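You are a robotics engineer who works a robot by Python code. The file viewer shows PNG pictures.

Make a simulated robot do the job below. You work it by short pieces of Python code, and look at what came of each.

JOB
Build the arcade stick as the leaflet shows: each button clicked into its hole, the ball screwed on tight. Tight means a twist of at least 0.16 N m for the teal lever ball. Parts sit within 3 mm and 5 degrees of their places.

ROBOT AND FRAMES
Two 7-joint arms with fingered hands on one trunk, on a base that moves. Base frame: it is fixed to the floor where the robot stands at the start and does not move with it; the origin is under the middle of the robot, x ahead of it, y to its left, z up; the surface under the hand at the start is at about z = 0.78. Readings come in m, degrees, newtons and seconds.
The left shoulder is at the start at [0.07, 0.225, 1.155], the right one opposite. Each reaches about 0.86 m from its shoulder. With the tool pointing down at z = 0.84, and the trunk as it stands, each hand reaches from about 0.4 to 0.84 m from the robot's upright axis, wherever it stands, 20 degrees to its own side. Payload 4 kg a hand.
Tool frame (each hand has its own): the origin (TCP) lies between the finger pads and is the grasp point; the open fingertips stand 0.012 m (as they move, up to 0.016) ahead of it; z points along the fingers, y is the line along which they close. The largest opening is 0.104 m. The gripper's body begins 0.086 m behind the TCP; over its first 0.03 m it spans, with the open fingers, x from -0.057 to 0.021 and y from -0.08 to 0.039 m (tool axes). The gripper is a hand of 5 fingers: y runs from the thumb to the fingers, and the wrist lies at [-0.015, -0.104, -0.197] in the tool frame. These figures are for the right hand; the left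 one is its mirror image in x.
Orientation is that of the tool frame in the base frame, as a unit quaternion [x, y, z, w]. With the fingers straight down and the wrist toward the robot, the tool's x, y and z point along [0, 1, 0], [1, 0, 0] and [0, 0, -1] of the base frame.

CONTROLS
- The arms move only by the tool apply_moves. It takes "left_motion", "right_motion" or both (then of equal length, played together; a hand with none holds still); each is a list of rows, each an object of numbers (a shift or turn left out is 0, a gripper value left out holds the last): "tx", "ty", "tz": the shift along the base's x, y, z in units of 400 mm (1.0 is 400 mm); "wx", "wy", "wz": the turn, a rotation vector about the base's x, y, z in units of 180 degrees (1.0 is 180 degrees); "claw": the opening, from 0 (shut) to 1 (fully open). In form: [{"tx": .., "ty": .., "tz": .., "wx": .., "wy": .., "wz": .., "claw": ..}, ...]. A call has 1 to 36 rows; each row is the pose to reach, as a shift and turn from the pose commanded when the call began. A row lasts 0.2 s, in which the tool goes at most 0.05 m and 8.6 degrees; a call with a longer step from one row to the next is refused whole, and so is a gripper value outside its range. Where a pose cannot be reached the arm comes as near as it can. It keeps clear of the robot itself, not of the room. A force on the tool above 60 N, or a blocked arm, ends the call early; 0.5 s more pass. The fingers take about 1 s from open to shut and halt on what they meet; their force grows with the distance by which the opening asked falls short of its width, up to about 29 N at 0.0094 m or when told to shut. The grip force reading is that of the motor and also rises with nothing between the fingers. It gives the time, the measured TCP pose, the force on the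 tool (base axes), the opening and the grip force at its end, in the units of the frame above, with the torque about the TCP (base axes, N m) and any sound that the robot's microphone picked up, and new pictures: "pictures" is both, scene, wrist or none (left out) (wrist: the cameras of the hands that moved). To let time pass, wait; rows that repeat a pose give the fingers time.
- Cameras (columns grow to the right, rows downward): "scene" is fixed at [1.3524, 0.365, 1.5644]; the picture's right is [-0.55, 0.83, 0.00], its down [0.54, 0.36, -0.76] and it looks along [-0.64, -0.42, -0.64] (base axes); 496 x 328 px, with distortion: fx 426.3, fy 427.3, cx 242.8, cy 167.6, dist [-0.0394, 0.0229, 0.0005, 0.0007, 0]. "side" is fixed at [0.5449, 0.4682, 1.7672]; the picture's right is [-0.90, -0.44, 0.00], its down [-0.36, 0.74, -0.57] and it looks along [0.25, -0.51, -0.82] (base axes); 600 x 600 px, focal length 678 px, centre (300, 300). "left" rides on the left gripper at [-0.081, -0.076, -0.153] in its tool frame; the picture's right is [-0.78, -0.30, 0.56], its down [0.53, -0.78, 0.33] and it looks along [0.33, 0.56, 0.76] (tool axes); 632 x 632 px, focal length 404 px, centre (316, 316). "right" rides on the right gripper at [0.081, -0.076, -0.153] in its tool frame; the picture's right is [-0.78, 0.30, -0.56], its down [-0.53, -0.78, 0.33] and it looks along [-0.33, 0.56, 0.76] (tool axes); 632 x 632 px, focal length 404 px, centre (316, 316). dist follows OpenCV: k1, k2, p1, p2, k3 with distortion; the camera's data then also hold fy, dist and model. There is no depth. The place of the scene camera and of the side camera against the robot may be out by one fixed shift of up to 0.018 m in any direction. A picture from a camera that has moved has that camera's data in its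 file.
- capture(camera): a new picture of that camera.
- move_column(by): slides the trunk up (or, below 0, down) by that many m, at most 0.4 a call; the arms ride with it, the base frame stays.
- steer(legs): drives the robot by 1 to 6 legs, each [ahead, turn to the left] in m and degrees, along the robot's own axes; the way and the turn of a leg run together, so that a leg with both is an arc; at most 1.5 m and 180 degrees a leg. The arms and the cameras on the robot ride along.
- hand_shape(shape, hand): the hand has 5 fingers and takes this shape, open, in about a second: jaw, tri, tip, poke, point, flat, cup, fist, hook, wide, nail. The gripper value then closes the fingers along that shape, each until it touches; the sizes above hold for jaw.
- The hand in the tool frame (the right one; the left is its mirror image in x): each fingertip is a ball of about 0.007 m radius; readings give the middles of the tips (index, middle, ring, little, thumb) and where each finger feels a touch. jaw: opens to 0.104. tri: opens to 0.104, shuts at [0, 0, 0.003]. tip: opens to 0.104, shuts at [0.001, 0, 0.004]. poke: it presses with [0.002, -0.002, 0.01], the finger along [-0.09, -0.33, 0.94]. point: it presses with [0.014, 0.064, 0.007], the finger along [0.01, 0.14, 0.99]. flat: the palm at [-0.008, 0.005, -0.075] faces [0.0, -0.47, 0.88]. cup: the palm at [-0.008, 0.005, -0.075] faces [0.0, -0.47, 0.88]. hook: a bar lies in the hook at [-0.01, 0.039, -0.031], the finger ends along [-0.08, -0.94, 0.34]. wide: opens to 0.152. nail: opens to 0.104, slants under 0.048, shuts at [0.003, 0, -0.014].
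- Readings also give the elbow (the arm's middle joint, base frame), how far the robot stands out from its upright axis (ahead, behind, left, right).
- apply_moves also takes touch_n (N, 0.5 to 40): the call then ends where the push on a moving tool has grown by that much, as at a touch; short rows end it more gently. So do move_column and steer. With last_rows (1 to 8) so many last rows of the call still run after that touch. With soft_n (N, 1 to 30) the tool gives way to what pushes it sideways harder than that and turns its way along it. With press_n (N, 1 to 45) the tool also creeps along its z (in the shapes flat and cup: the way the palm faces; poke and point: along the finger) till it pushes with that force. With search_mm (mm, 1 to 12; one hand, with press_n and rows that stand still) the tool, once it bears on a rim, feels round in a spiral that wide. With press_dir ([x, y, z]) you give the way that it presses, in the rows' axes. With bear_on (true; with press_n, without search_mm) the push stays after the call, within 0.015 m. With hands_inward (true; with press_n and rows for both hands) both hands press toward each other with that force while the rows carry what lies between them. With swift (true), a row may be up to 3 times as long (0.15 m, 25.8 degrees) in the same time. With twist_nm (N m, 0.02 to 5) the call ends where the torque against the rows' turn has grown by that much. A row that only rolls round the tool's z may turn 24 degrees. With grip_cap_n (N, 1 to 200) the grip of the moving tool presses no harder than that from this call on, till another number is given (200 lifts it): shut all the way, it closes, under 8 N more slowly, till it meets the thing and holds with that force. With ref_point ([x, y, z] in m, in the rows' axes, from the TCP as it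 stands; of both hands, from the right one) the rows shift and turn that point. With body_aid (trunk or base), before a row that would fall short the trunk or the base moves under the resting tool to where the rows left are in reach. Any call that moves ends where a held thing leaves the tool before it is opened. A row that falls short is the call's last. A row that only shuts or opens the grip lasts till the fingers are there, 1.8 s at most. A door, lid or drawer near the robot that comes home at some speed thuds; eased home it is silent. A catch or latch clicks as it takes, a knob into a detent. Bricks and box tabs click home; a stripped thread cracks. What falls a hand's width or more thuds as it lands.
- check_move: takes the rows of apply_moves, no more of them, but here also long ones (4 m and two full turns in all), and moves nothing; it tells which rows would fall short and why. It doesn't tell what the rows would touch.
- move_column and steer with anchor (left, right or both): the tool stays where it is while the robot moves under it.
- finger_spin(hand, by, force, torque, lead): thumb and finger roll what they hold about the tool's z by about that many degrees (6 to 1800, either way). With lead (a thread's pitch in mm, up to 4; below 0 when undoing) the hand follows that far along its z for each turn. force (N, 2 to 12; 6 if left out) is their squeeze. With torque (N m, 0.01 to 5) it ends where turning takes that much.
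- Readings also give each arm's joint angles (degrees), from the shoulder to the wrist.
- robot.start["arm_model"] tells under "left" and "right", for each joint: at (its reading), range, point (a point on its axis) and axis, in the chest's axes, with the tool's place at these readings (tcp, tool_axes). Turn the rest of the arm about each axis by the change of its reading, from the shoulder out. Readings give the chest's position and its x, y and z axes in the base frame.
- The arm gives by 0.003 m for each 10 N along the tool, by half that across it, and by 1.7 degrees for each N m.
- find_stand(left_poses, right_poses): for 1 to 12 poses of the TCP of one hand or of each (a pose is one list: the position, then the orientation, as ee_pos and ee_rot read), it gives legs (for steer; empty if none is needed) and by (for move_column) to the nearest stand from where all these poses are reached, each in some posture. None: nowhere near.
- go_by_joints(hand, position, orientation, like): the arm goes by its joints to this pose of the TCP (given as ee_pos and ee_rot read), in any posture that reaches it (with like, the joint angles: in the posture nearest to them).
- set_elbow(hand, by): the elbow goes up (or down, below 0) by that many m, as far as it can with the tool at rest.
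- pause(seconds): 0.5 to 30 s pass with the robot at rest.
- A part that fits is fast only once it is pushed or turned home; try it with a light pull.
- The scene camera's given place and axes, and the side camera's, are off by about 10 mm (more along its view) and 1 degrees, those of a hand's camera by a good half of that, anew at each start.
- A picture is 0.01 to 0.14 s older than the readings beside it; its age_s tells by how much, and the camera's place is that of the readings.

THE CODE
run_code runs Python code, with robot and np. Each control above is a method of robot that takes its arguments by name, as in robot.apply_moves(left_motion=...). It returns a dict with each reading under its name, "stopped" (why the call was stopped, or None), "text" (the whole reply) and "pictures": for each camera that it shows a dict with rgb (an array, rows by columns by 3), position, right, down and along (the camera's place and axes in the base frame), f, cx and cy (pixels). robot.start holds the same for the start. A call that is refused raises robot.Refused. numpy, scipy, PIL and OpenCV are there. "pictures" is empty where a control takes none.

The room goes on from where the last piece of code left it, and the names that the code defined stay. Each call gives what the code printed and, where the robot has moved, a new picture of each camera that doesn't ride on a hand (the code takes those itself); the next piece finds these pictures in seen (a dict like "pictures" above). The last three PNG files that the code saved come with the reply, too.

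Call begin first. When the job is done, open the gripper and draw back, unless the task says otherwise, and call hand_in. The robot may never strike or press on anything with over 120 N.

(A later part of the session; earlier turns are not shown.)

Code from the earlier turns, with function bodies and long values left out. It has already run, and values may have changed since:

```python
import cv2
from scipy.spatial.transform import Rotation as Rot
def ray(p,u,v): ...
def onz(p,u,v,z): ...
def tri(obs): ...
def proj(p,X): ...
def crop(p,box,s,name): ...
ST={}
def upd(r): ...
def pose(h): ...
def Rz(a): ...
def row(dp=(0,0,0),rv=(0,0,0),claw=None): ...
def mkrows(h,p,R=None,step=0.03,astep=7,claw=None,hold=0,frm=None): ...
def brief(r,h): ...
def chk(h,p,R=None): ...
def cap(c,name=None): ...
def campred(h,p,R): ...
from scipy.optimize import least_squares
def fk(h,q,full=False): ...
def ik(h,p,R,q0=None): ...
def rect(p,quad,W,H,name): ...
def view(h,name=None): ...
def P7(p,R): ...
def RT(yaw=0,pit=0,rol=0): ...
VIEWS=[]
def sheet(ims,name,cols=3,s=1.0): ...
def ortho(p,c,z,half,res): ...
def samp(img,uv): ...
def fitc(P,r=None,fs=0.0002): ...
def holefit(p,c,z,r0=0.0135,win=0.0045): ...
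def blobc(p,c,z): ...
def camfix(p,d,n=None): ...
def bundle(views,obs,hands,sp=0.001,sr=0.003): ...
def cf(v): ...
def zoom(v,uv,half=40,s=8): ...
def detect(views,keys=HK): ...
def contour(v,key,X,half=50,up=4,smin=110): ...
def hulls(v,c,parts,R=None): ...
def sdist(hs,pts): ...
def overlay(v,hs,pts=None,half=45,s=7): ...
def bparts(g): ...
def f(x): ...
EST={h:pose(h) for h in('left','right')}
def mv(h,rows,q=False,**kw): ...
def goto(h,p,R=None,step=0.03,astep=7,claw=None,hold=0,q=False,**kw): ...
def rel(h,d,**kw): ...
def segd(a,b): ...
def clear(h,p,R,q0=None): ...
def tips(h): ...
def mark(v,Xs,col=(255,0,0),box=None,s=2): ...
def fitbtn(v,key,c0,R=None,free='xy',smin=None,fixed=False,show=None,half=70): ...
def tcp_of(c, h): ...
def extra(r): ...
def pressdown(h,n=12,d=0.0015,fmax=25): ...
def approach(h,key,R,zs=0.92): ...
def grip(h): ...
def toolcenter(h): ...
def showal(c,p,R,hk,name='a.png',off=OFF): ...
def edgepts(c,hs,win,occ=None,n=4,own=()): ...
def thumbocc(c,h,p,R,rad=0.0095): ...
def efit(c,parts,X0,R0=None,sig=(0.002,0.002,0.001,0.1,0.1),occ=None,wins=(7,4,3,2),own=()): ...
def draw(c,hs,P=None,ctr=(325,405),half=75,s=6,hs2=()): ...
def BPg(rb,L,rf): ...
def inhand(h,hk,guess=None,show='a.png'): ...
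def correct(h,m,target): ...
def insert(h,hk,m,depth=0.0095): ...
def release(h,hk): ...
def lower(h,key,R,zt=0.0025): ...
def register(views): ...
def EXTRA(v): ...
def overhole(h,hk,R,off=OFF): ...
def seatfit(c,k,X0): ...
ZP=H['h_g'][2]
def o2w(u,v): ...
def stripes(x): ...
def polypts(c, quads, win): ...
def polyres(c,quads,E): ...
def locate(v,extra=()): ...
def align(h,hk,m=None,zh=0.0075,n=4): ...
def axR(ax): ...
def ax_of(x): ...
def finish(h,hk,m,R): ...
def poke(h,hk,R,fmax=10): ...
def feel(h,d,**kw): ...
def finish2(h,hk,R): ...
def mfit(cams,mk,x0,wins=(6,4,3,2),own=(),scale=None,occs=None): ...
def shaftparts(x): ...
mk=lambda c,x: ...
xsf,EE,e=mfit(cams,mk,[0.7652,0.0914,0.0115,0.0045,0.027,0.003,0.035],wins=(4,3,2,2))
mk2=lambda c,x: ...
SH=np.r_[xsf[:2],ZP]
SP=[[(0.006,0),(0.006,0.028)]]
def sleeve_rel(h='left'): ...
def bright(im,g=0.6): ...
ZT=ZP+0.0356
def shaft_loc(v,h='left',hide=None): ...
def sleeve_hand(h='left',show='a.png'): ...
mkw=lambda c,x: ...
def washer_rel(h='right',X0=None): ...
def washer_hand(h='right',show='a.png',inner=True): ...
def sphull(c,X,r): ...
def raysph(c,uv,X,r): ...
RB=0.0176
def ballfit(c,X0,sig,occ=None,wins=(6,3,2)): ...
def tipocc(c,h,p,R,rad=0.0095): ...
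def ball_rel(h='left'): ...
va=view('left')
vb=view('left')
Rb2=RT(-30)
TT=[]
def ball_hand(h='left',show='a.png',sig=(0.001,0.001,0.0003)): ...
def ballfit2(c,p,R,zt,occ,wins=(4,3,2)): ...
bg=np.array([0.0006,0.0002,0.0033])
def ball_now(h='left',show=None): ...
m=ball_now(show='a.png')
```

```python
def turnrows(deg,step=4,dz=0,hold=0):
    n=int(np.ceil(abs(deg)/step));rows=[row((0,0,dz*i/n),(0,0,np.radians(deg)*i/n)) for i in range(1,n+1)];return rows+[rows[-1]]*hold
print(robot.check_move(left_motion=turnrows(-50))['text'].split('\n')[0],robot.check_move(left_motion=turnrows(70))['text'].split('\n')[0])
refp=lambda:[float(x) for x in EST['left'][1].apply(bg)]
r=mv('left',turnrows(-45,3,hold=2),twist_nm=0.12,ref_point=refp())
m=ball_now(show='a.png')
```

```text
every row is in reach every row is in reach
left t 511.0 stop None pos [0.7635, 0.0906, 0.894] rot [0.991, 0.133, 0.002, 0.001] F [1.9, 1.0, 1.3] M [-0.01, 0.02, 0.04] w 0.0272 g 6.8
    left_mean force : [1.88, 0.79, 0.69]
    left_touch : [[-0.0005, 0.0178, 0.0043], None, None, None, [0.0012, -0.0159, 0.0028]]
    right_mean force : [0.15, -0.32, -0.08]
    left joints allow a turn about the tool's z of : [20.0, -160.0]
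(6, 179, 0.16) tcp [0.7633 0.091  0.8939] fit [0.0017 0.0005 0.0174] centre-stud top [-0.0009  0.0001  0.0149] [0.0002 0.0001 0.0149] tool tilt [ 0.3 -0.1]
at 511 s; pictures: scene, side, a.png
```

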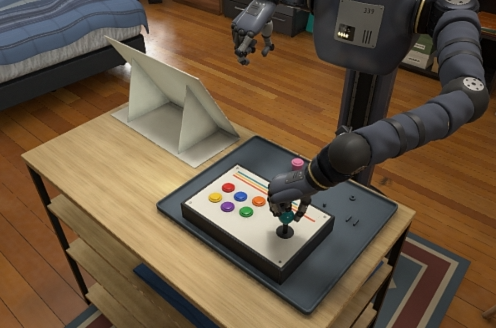

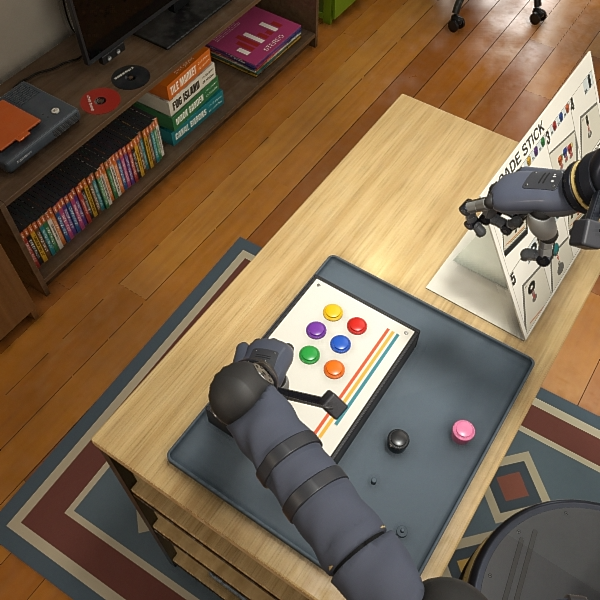

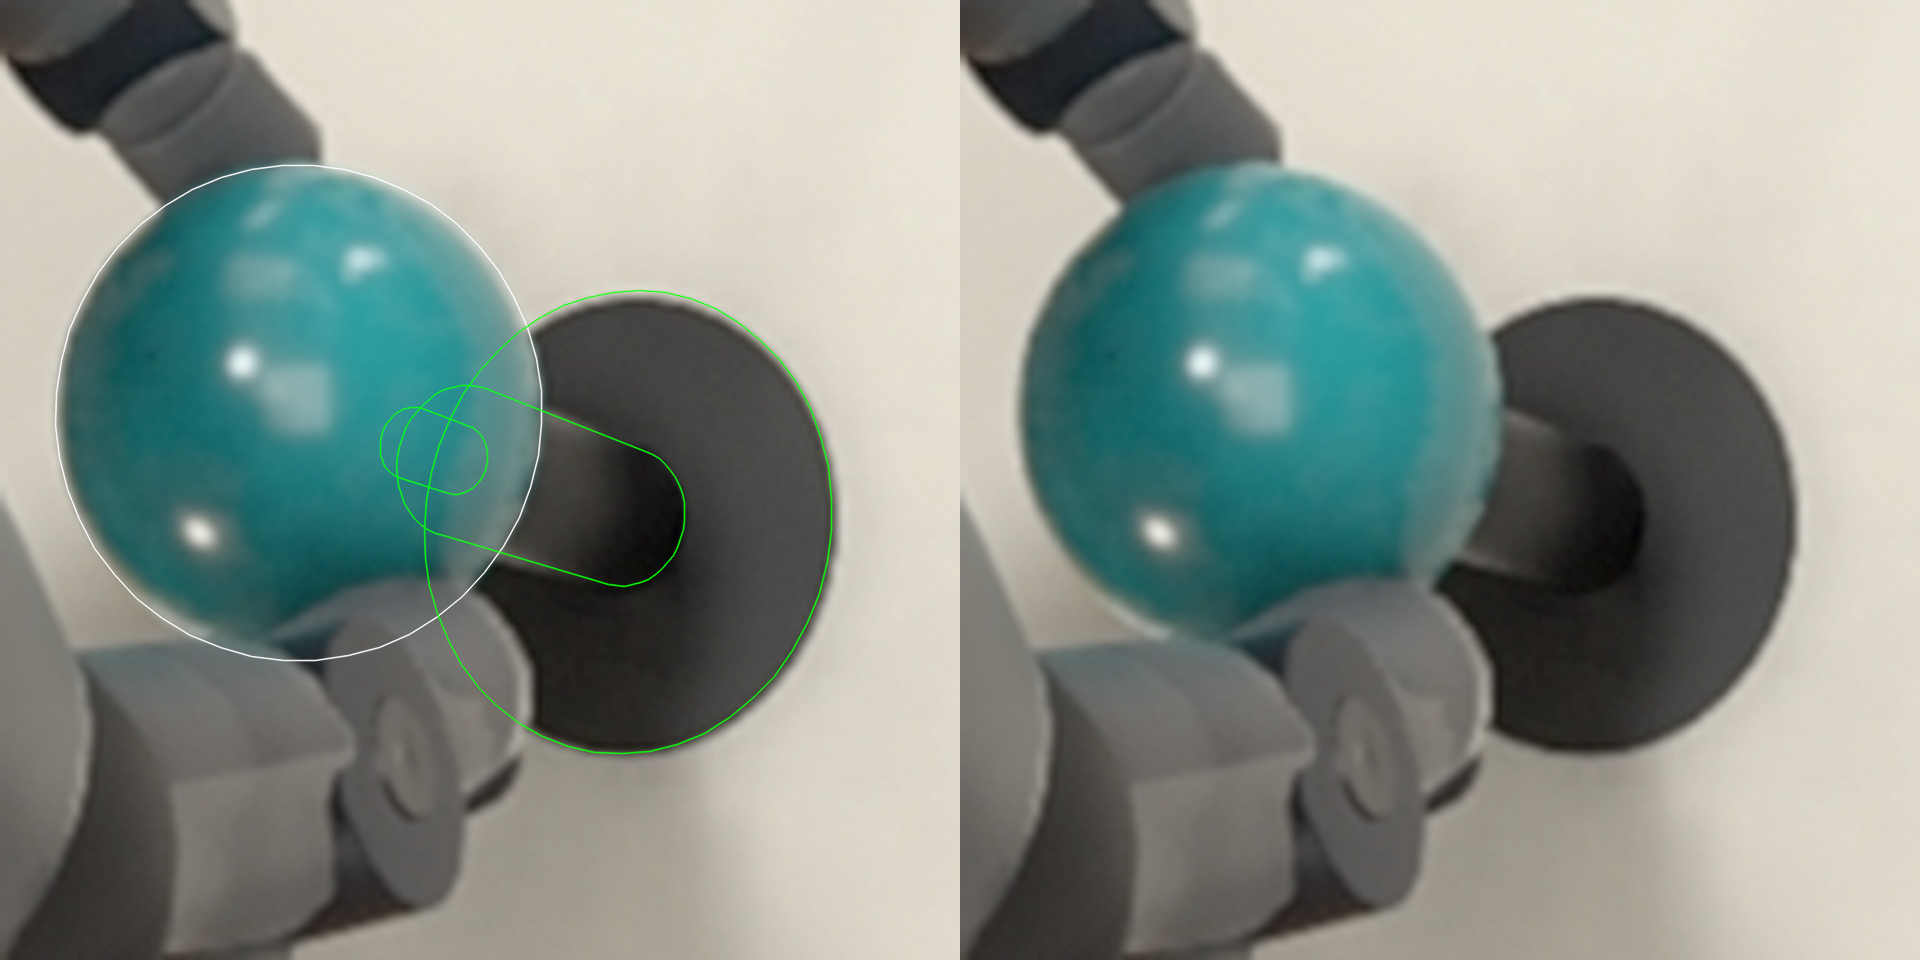

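```python
F=feel('left',(0.001,0.0004,0))
for i in range(3):
    F=feel('left',(0,0,0.0008))
    if F[2]<-1.2: break
m=ball_now()
print(i)
```

```text
[1.  0.4 0. ] [0.7639, 0.0911, 0.8941] F [ 0.47 -1.12  0.66] Ftool [ 0.2  1.2 -0.7] M [-0.05, 0.01, -0.02] {'left_touch': [[-0.0004, 0.0181, 0.0044], None, None, None, [0.0009, -0.0155, 0.003]]}
[0.  0.  0.8] [0.7639, 0.091, 0.894] F [-0.21 -0.89  0.44] Ftool [-0.4  0.8 -0.4] M [-0.03, 0.03, 0.01] {'left_touch': [[0.0005, 0.0185, 0.0039], None, None, None, [0.0012, -0.016, 0.0025]]}
[0.  0.  0.8] [0.764, 0.0909, 0.8943] F [-0.86 -0.62 -1.29] Ftool [-1.   0.4  1.3] M [0.0, 0.0, 0.02] {'left_touch': [[0.0, 0.0175, 0.0042], None, None, None, [0.0009, -0.0159, 0.0025]]}
(6, 180, 0.15) tcp [0.7638 0.0912 0.8941] fit [0.0011 0.0005 0.0174] centre-stud top [-0.0004  0.0004  0.0151] [0.0002 0.0002 0.0151] tool tilt [ 0.3 -0.2]
1
at 515 s; pictures: scene, side
```

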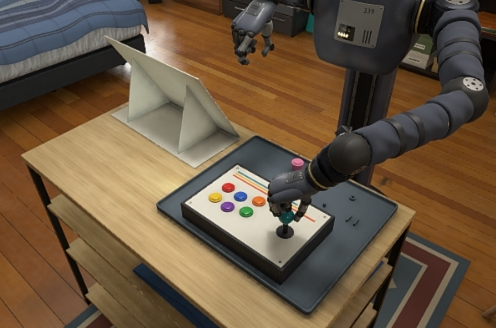

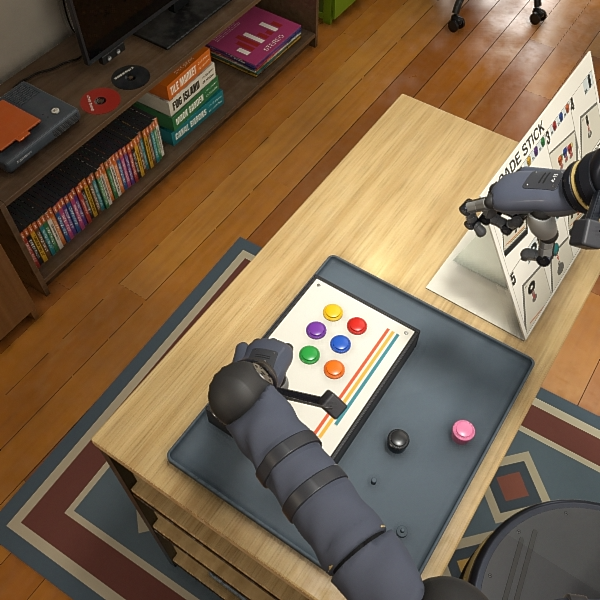

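```python
F=feel('left',(0,-0.0003,-0.0012))
def spin(by,**kw):
    r=upd(robot.finger_spin(hand='left',by=by,**kw));EST['left']=pose('left');brief(r,'left');return r
r=spin(360,force=6,torque=0.08,lead=1.0)
def ballpos(v):
    c,n=locate(v,EXTRA(v));p,R=tcp_of(c,'left')
    x=np.array([ZT+0.013,RB]);mk=lambda x:sphull(c,np.r_[SH[:2]+[0.0002,0.0001],x[0]],x[1])
    for w in(8,5,3,2):
        P=np.array([e[1] for e in edgepts(c,mk(x),w,thumbocc(c,'left',p,R))])
        s=least_squares(lambda x:np.r_[sdist(mk(x),P),(x[1]-0.0174)/0.0002],x,x_scale=1e-3,loss='soft_l1',f_scale=0.6);x=s.x
    print('ball centre above panel',round(x[0]-ZP,4),'r',round(x[1],4),'res',round(np.median(np.abs(s.fun)),2),'ball in tool',R.inv().apply(np.r_[SH[:2]+[0.0002,0.0001],x[0]]-p).round(4))
    return x[0],p,R,bright(draw(c,mk(x),P,ctr=(345,410),half=90,s=5),0.7)
ballpos(VIEWS[-1])
zb,p,R,im=ballpos(view('left'));im.save('a.png')
```

```text
[ 0.  -0.3 -1.2] [0.7639, 0.0907, 0.8938] F [-0.85 -0.17  1.39] Ftool [-0.9 -0.1 -1.4] M [0.02, 0.03, 0.04] {'left_touch': [[-0.0003, 0.0174, 0.0038], None, None, None, [0.0008, -0.0157, 0.0035]]}
left t 538.6 stop None pos [0.7643, 0.0909, 0.8918] rot [0.991, 0.133, 0.002, 0.001] F [0.6, -1.0, -0.4] M [0.03, 0.04, 0.02] w 0.0373 g 0.1
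    fingers rolled : 359.0
    strokes : 11
ball centre above panel 0.0506 r 0.0173 res 0.26 ball in tool [0.0012 0.0006 0.0034]
ball centre above panel 0.0493 r 0.0174 res 0.28 ball in tool [0.0007 0.0006 0.0032]
at 539 s; pictures: scene, side, a.png
```

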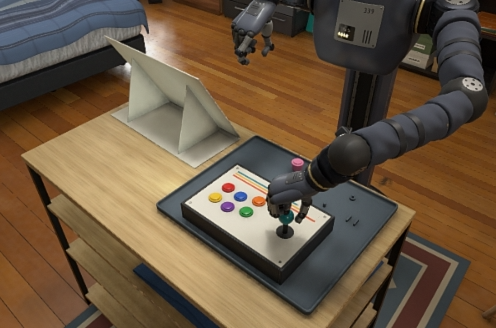

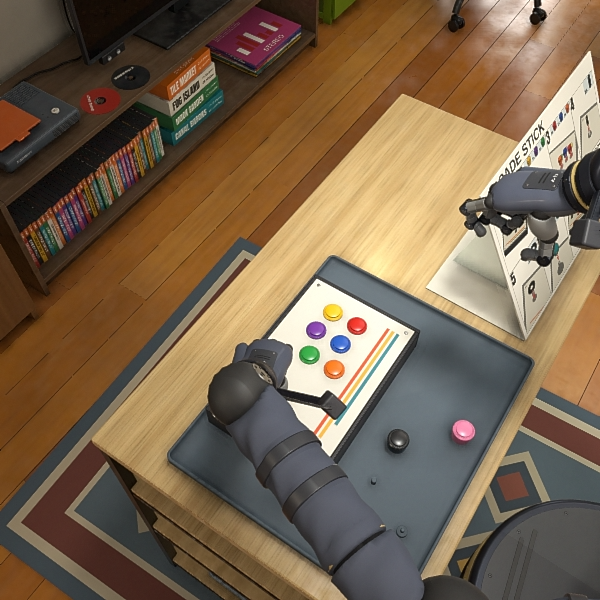

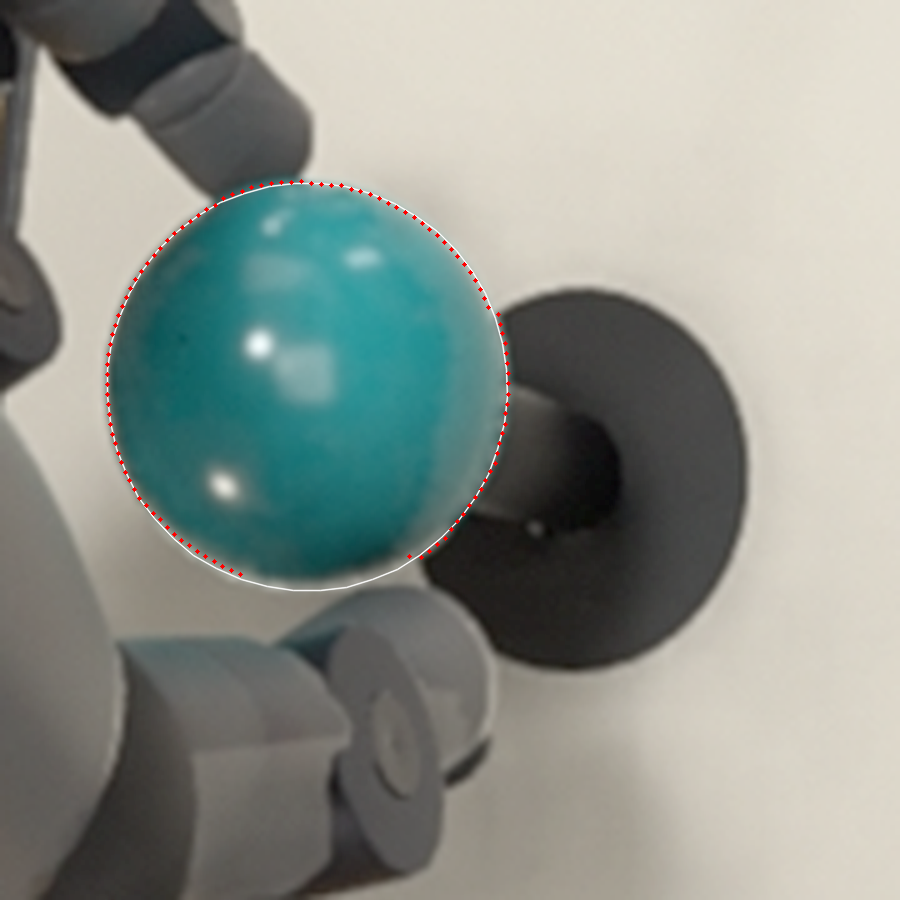

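```python
r=mv('left',[row(claw=0.47)]*3,q=True)
def recenter(yaw,zb):
    R=RT(yaw);tgt=np.r_[SH[:2]+[0.0002,0.0001],zb]
    goto('left',tgt-R.apply(bg0),R,step=0.005,astep=5,hold=2,q=True)
    for it in range(3):
        z,p,Rr,im=ballpos(view('left'));tgt[2]=z;d=tgt-Rr.apply(bg0)-p
        if np.linalg.norm(d)<0.0007: break
        rel('left',d*0.8,hold=2,q=True)
    return z,im
bg0=np.array([0.0003,0.0,0.0033])
zb,im=recenter(-5,zb)
r=spin(720,force=6,torque=0.08,lead=1.25)
zb,p,R,im=ballpos(view('left'));im.save('a.png')
```

```text
ball centre above panel 0.049 r 0.0173 res 0.42 ball in tool [-0.0015 -0.0003  0.0032]
ball centre above panel 0.0492 r 0.0174 res 0.41 ball in tool [-0.0001 -0.0001  0.0038]
left t 586.4 stop None pos [0.764, 0.0896, 0.8911] rot [0.74, 0.672, -0.003, 0.0] F [-0.9, 0.3, 1.0] M [0.02, 0.02, -0.02] w 0.0387 g 0.1
    left_mean force : [0.83, -0.21, 0.05]
    right_mean force : [0.14, 0.03, -0.14]
    fingers rolled : 718.0
    strokes : 20
ball centre above panel 0.0463 r 0.0176 res 0.28 ball in tool [0.0004 0.0003 0.0051]
at 586 s; pictures: scene, side, a.png
```

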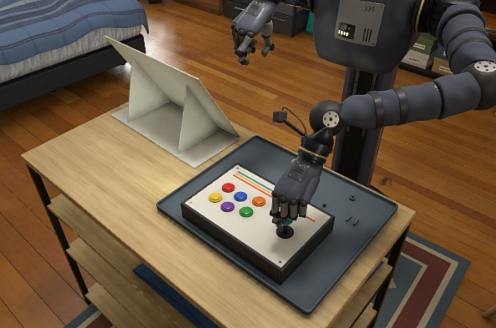

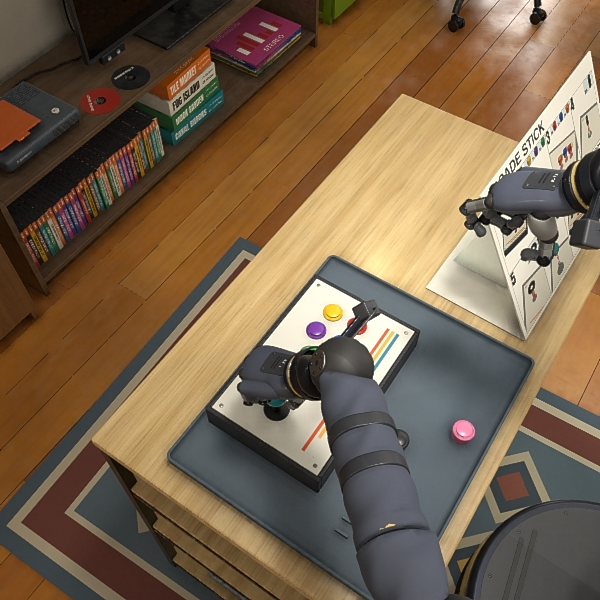

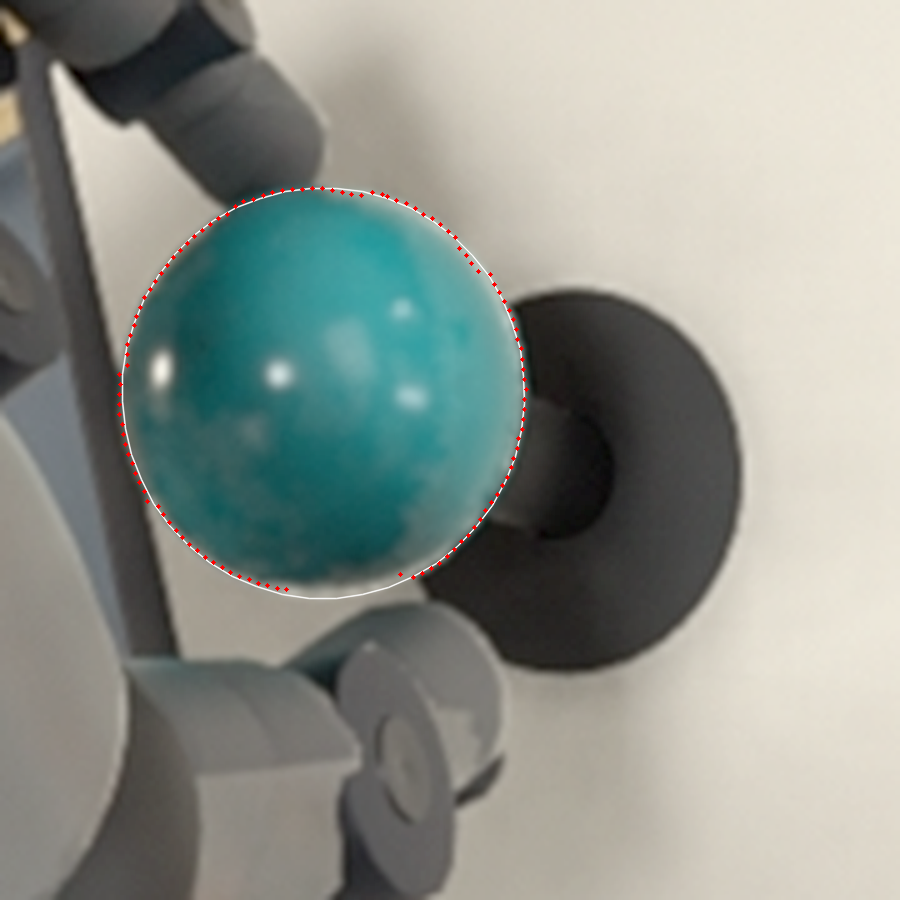

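```python
print(EST['left'])
zb,p,R,im=ballpos(view('left'))
print(zb,p)
im.save('now.png')
```

```text
(array([0.764 , 0.0896, 0.8911]), Rotation.from_matrix(array([[ 0.09608454,  0.99536326, -0.00444359],
                            [ 0.99536326, -0.09610255, -0.00403526],
                            [-0.00444359, -0.00403526, -0.99998199]])))
ball centre above panel 0.0464 r 0.0176 res 0.27 ball in tool [0.0004 0.0003 0.0051]
0.8864413638136143 [0.76481617 0.09064136 0.89153186]
at 586 s; pictures: now.png
```

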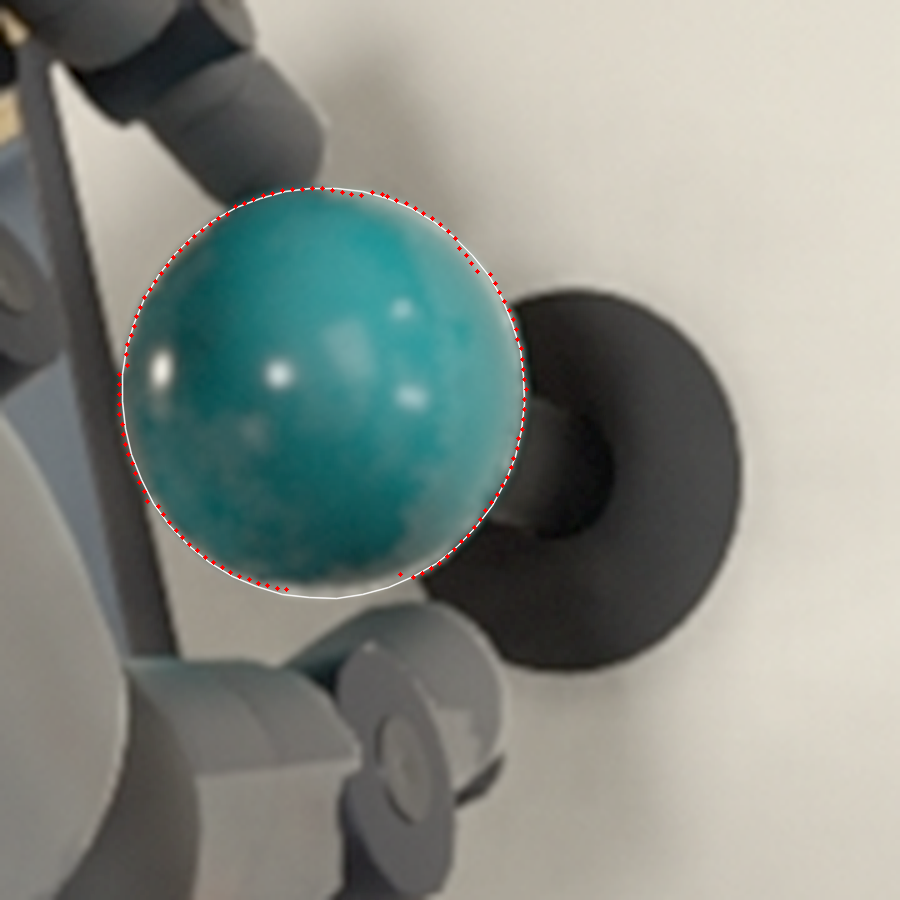

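```python
mv('left',[row(claw=0.47)]*3,q=True)
zb,im0=recenter(-5,zb)
r=spin(720,force=7,torque=0.08,lead=1.3)
print(r['text'])
zb,p,R,im=ballpos(view('left'))
sheet([im0,im],'now.png',2)
```

```text
ball centre above panel 0.0466 r 0.0174 res 0.46 ball in tool [-0.0005 -0.001   0.0032]
ball centre above panel 0.0465 r 0.0175 res 0.44 ball in tool [-0.     -0.0006  0.003 ]
ball centre above panel 0.0462 r 0.0174 res 0.5 ball in tool [0.0001 0.0002 0.0031]
left t 602.7 stop the twist at the wrist rose to the torque asked for pos [0.765, 0.0907, 0.8889] rot [0.735, 0.678, 0.001, -0.001] F [0.1, -0.1, -0.5] M [0.02, 0.04, -0.01] w 0.0305 g 0.1
    left_mean force : [-0.08, -0.11, 0.15]
    right_mean force : [0.08, -0.08, -0.16]
    fingers rolled : 190.0
    strokes : 5
time: 602.7
left_ee_pos: [0.765, 0.0907, 0.8889]
left_ee_rot: [0.735, 0.678, 0.001, -0.001]
left_wrist_force: [0.1, -0.1, -0.5]
left_mean force: [-0.08, -0.11, 0.15]
left_moment: [0.02, 0.04, -0.01]
left_width: 0.0305
left_grip_force: 0.1
left_shape: tip
left_fingertips: [[-0.009, 0.0233, 0.0044], [0.0075, -0.0026, -0.0506], [0.0239, -0.0072, -0.0581], [0.0362, -0.0074, -0.0633], [0.0092, -0.0236, 0.0044]]
left_joint angles: [86.2, 25.0, -96.9, 78.7, 56.1, -59.3, 60.3]
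left_elbow: [0.4646, 0.3491, 1.134]
right_ee_pos: [0.5482, -0.122, 1.1005]
right_ee_rot: [0.766, 0.643, -0.002, -0.001]
right_wrist_force: [0.2, -0.4, 0.5]
right_mean force: [0.08, -0.08, -0.16]
right_moment: [0.0, 0.0, 0.01]
right_width: 0.0476
right_grip_force: 0.2
right_shape: nail
right_fingertips: [[0.0012, 0.0305, -0.0139], [-0.0086, -0.0042, -0.0477], [-0.0252, -0.0067, -0.0565], [-0.0358, -0.008, -0.0622], [0.0004, -0.032, -0.0136]]
right_joint angles: [109.4, 40.5, -82.5, 124.8, -103.4, 100.5, -88.9]
right_elbow: [0.4085, -0.4217, 1.2458]
trunk travel left (down, up): [-0.646, 0.294]
robot x, y, heading: [0.0901, -0.0006, 0.1]
stands out: [0.725, 0.27, 0.418, 0.491]
chest position: [0.0907, 0.0013, 1.158]
chest axes: [[1.0, 0.0038, -0.0003], [-0.0038, 1.0, 0.0], [0.0003, 0.0, 1.0]]
fingers rolled: 190.0
strokes: 5
stopped: the twist at the wrist rose to the torque asked for
ball centre above panel 0.0458 r 0.0176 res 0.28 ball in tool [ 0.0001 -0.0003  0.0034]
at 603 s; pictures: scene, side, now.png
```

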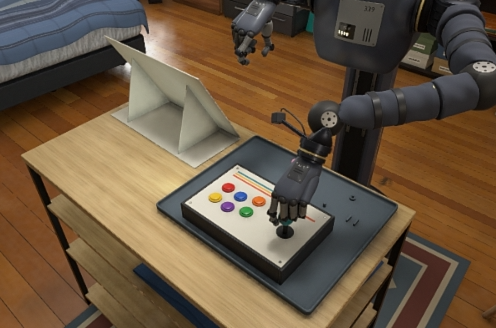

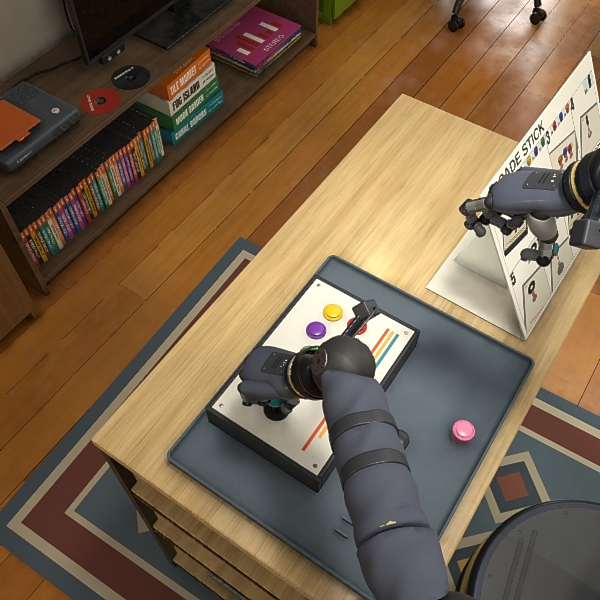

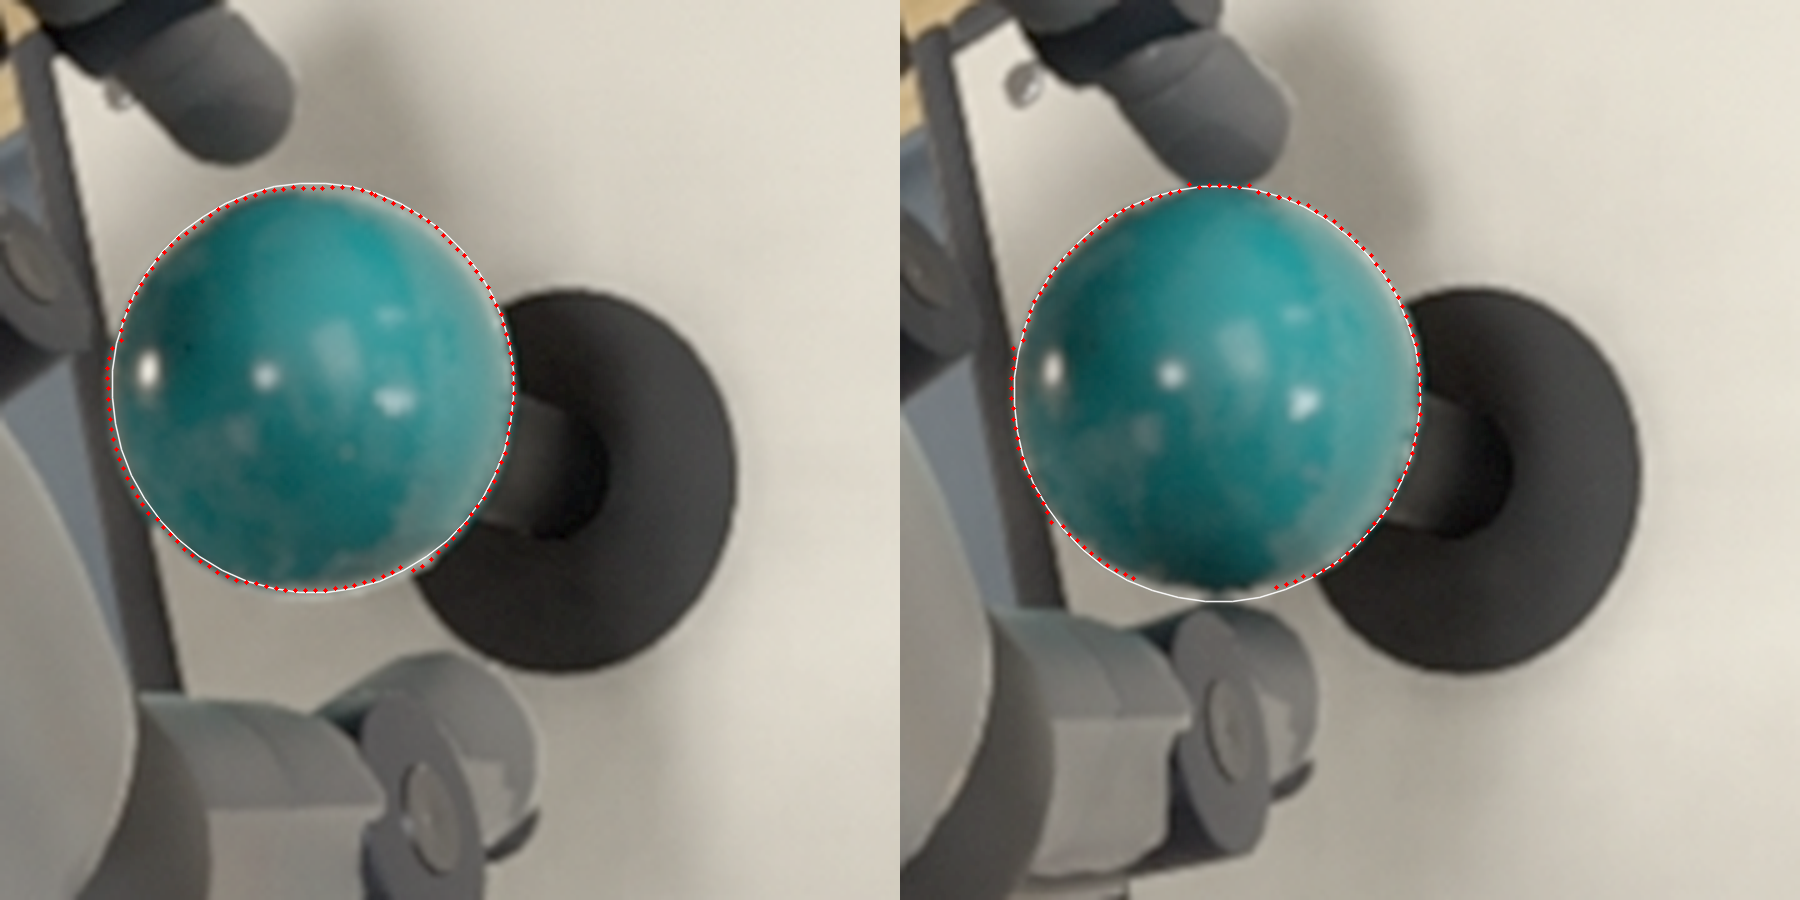

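```python
mv('left',[row(claw=0.47)]*3,q=True)
zb,im0=recenter(-5,zb)
def mom(n=4):
    Ms=[];Fs=[]
    for i in range(n):
        r=upd(robot.pause(seconds=0.5));Ms.append(r['left_moment']);Fs.append(r['left_mean force'])
    print('M',np.mean(Ms,0).round(3),'Mz',[m[2] for m in Ms],'F',np.mean(Fs,0).round(2),'w',r['left_width'],'g',r['left_grip_force'],extra(r));return np.mean(Ms,0)
M0=mom(5)
r=mv('left',[row(claw=0.0)]*6,grip_cap_n=14)
M1=mom(4)
print(r['left_fingertips'])
zb,p,R,im=ballpos(view('left'))
sheet([im0,im],'now.png',2)
```

```text
ball centre above panel 0.0455 r 0.0173 res 0.48 ball in tool [-0.0002 -0.0002  0.0028]
ball centre above panel 0.0461 r 0.0174 res 0.41 ball in tool [0.0009 0.0002 0.004 ]
ball centre above panel 0.0461 r 0.0174 res 0.48 ball in tool [0.001  0.0002 0.004 ]
M [-0.022  0.     0.002] Mz [0.01, 0.0, -0.01, 0.02, -0.01] F [-0.03  0.19  0.07] w 0.0461 g 0.1 {}
left t 611.7 stop None pos [0.766, 0.0907, 0.8885] rot [0.739, 0.674, 0.002, -0.002] F [1.2, -1.2, -0.6] M [-0.01, 0.0, -0.06] w 0.0281 g 14.3
    left_mean force : [0.89, -0.12, -0.07]
    left_touch : [[0.0014, 0.0167, 0.0041], None, None, None, [0.0002, -0.017, 0.0034]]
    right_mean force : [0.09, 0.07, 0.11]
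    left joints allow a turn about the tool's z of : [90.0, -90.0]
M [-0.017 -0.045 -0.06 ] Mz [-0.06, -0.05, -0.06, -0.07] F [ 1.08 -0.5   0.11] w 0.0281 g 13.9 {'left_touch': [[0.0011, 0.0173, 0.0042], None, None, None, [-0.0005, -0.0175, 0.0032]]}
[[-0.0005, 0.0209, 0.0043], [0.0092, -0.0029, -0.0574], [0.0249, -0.0056, -0.0656], [0.0368, -0.0058, -0.0709], [0.0, -0.0219, 0.003]]
ball centre above panel 0.0461 r 0.0176 res 0.22 ball in tool [ 0.0002 -0.0002  0.0024]
at 614 s; pictures: scene, side, now.png
```

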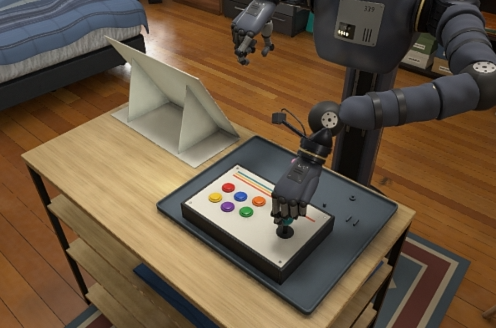

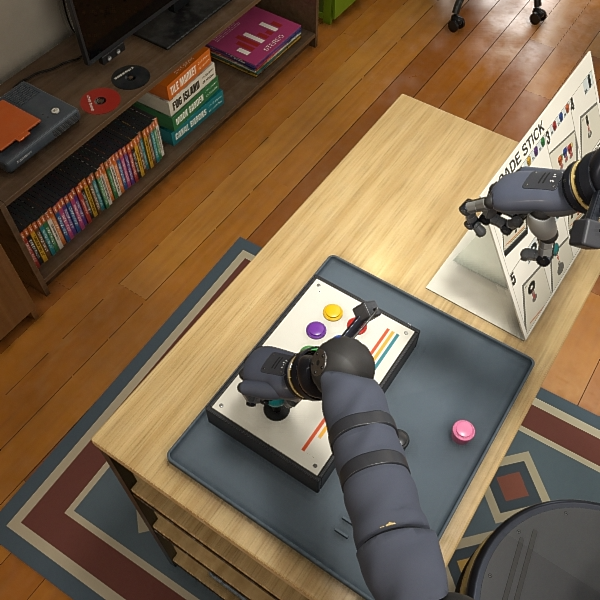

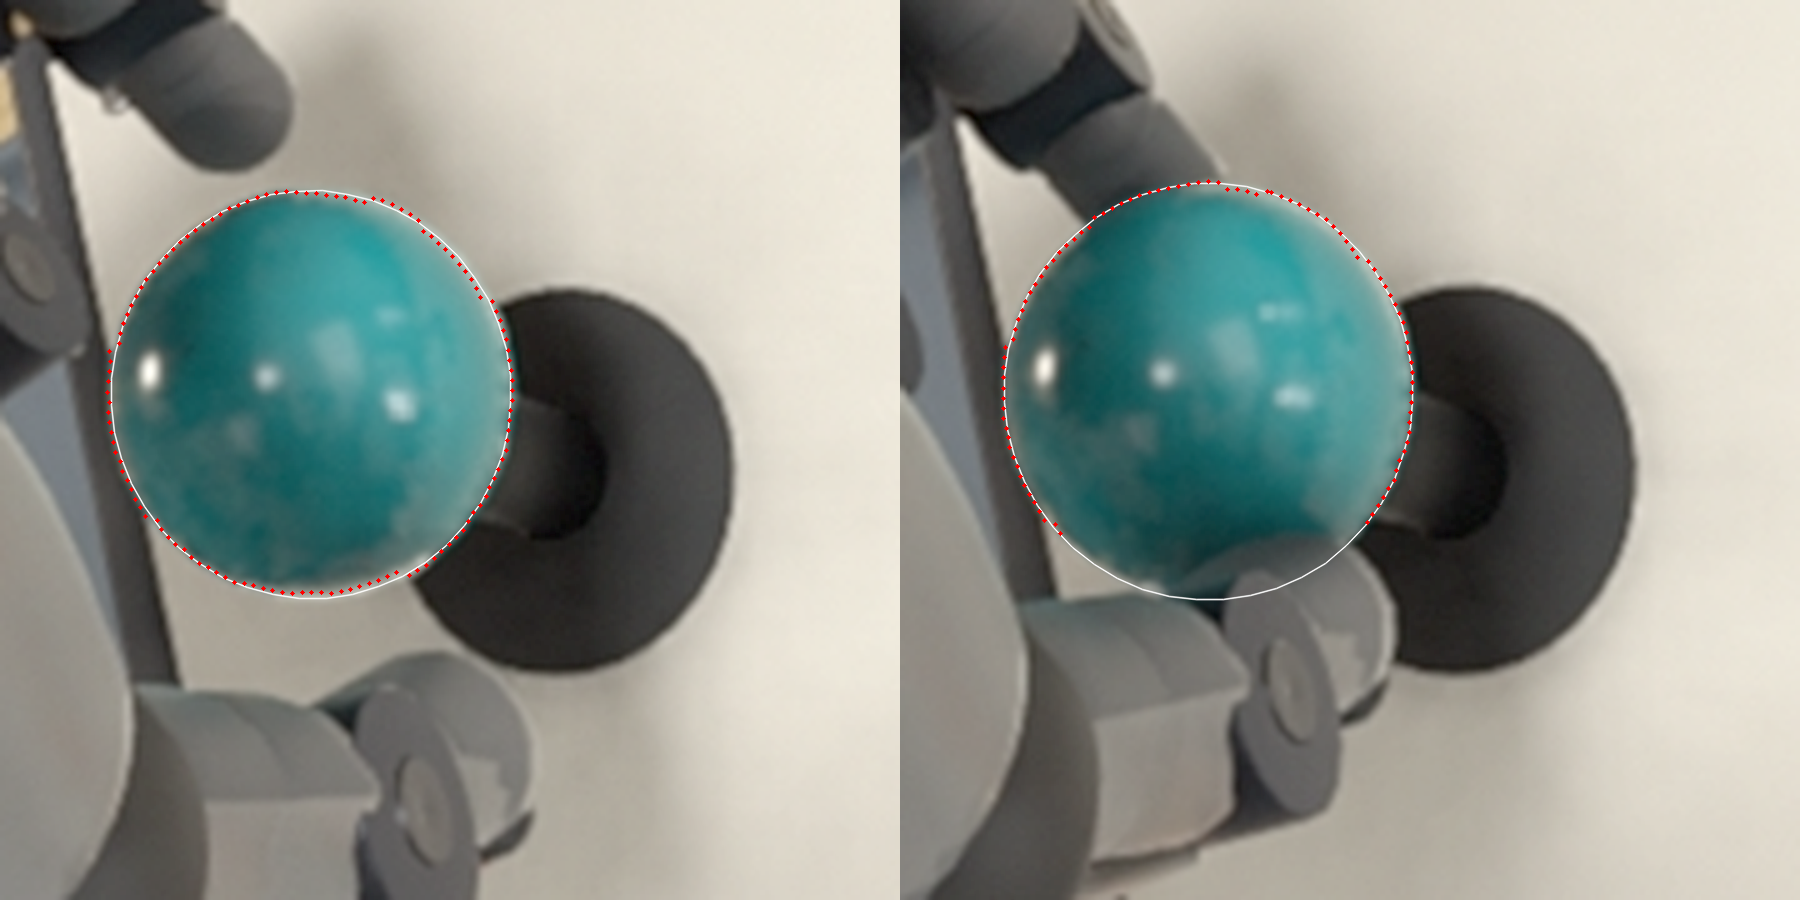

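```python
log=[];tot=0
def tstep(d,n=2):
    global tot
    r=mv('left',turnrows(-d,1,hold=2),q=True,ref_point=refp());tot+=d
    Ms=[r['left_moment']];snd=[extra(r)]
    for i in range(n):
        r=upd(robot.pause(seconds=0.5));Ms.append(r['left_moment'])
    Rm=Rot.from_quat(r['left_ee_rot']).as_matrix();yaw=np.degrees(np.arctan2(Rm[1,1],Rm[0,1]))
    M=np.mean(Ms,0);log.append((tot,yaw,M[2]))
    print(tot,'yaw',round(yaw,1),'Mz',[m[2] for m in Ms],'M',M.round(3),'F',r['left_mean force'],'w',r['left_width'],snd)
    return M[2]
for i in range(8):
    m=tstep(2)
    if m>0.13: break
zb,p,R,im=ballpos(view('left'));im.save('now.png')
```

```text
2 yaw -7.1 Mz [0.01, 0.02, 0.04] M [-0.003  0.02   0.023] F [1.13, 1.28, -0.06] w 0.0268 [{'left_touch': [[0.0011, 0.0174, 0.0045], None, None, None, [-0.0012, -0.0171, 0.0027]]}]
4 yaw -8.9 Mz [0.1, 0.08, 0.09] M [0.02 0.02 0.09] F [1.55, 2.01, -0.15] w 0.0269 [{'left_touch': [[0.001, 0.0171, 0.0045], None, None, None, [-0.0004, -0.0164, 0.0024]]}]
6 yaw -10.9 Mz [0.15, 0.2, 0.18] M [ 0.013 -0.017  0.177] F [1.68, 1.88, -0.15] w 0.0277 [{'left_touch': [[0.0005, 0.0171, 0.004], None, None, None, [-0.0009, -0.0167, 0.0032]]}]
ball centre above panel 0.0458 r 0.0175 res 0.37 ball in tool [ 0.0004 -0.      0.0029]
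at 620 s; pictures: scene, side, now.png
```

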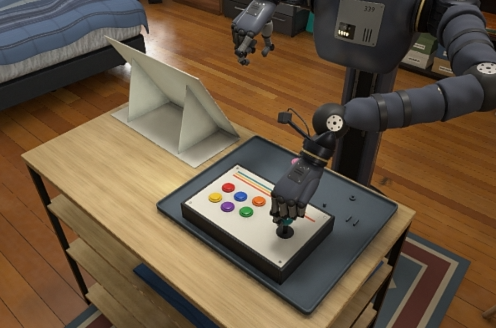

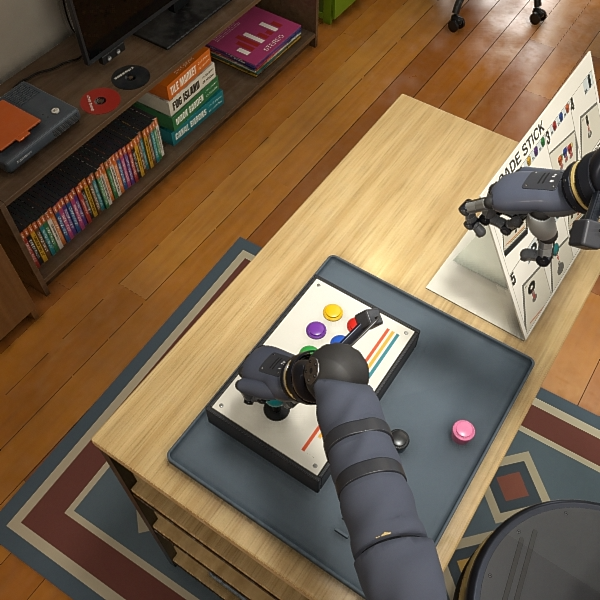

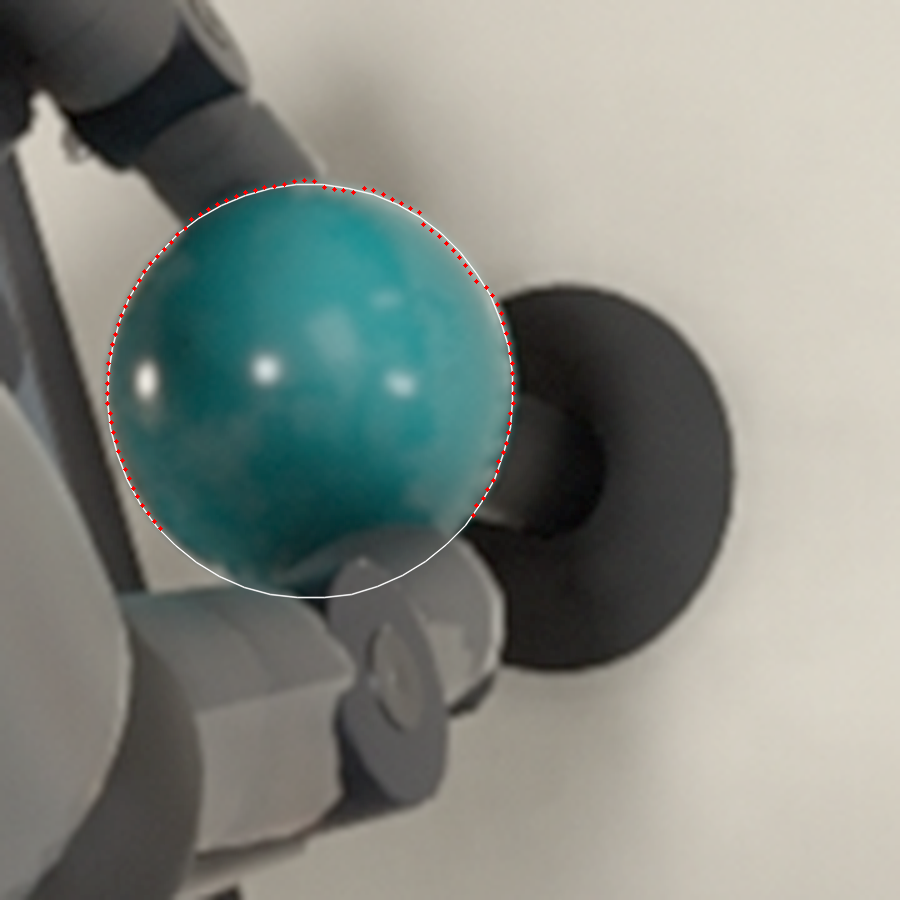

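```python
mom(4)
for i in range(8):
    m=tstep(1,n=3)
    if m>0.22: break
mom(5)
zb,p,R,im=ballpos(view('left'));im.save('now.png')
```

```text
M [-0.005 -0.032  0.202] Mz [0.18, 0.17, 0.22, 0.24] F [1.44 1.92 0.08] w 0.0255 g 13.9 {'left_touch': [[-0.0004, 0.0171, 0.0048], None, None, None, [0.0003, -0.016, 0.0024]]}
7 yaw -11.9 Mz [0.17, 0.24, 0.22, 0.19] M [ 0.023 -0.06   0.205] F [1.06, 1.85, -0.2] w 0.0255 [{'left_touch': [[0.0, 0.0173, 0.0053], None, None, None, [0.0005, -0.0162, 0.0037]]}]
8 yaw -12.3 Mz [0.23, 0.22, 0.29, 0.26] M [ 0.012 -0.042  0.25 ] F [1.1, 1.5, 0.31] w 0.0257 [{'left_touch': [[0.0, 0.0169, 0.0058], None, None, None, [0.0001, -0.0161, 0.0026]]}]
M [ 0.016 -0.05   0.208] Mz [0.21, 0.2, 0.2, 0.23, 0.2] F [1.2  1.62 0.01] w 0.0257 g 13.2 {'left_touch': [[-0.0002, 0.0169, 0.0047], None, None, None, [-0.0003, -0.016, 0.0033]]}
ball centre above panel 0.0456 r 0.0175 res 0.15 ball in tool [0.     0.0002 0.003 ]
at 629 s; pictures: scene, side, now.png
```

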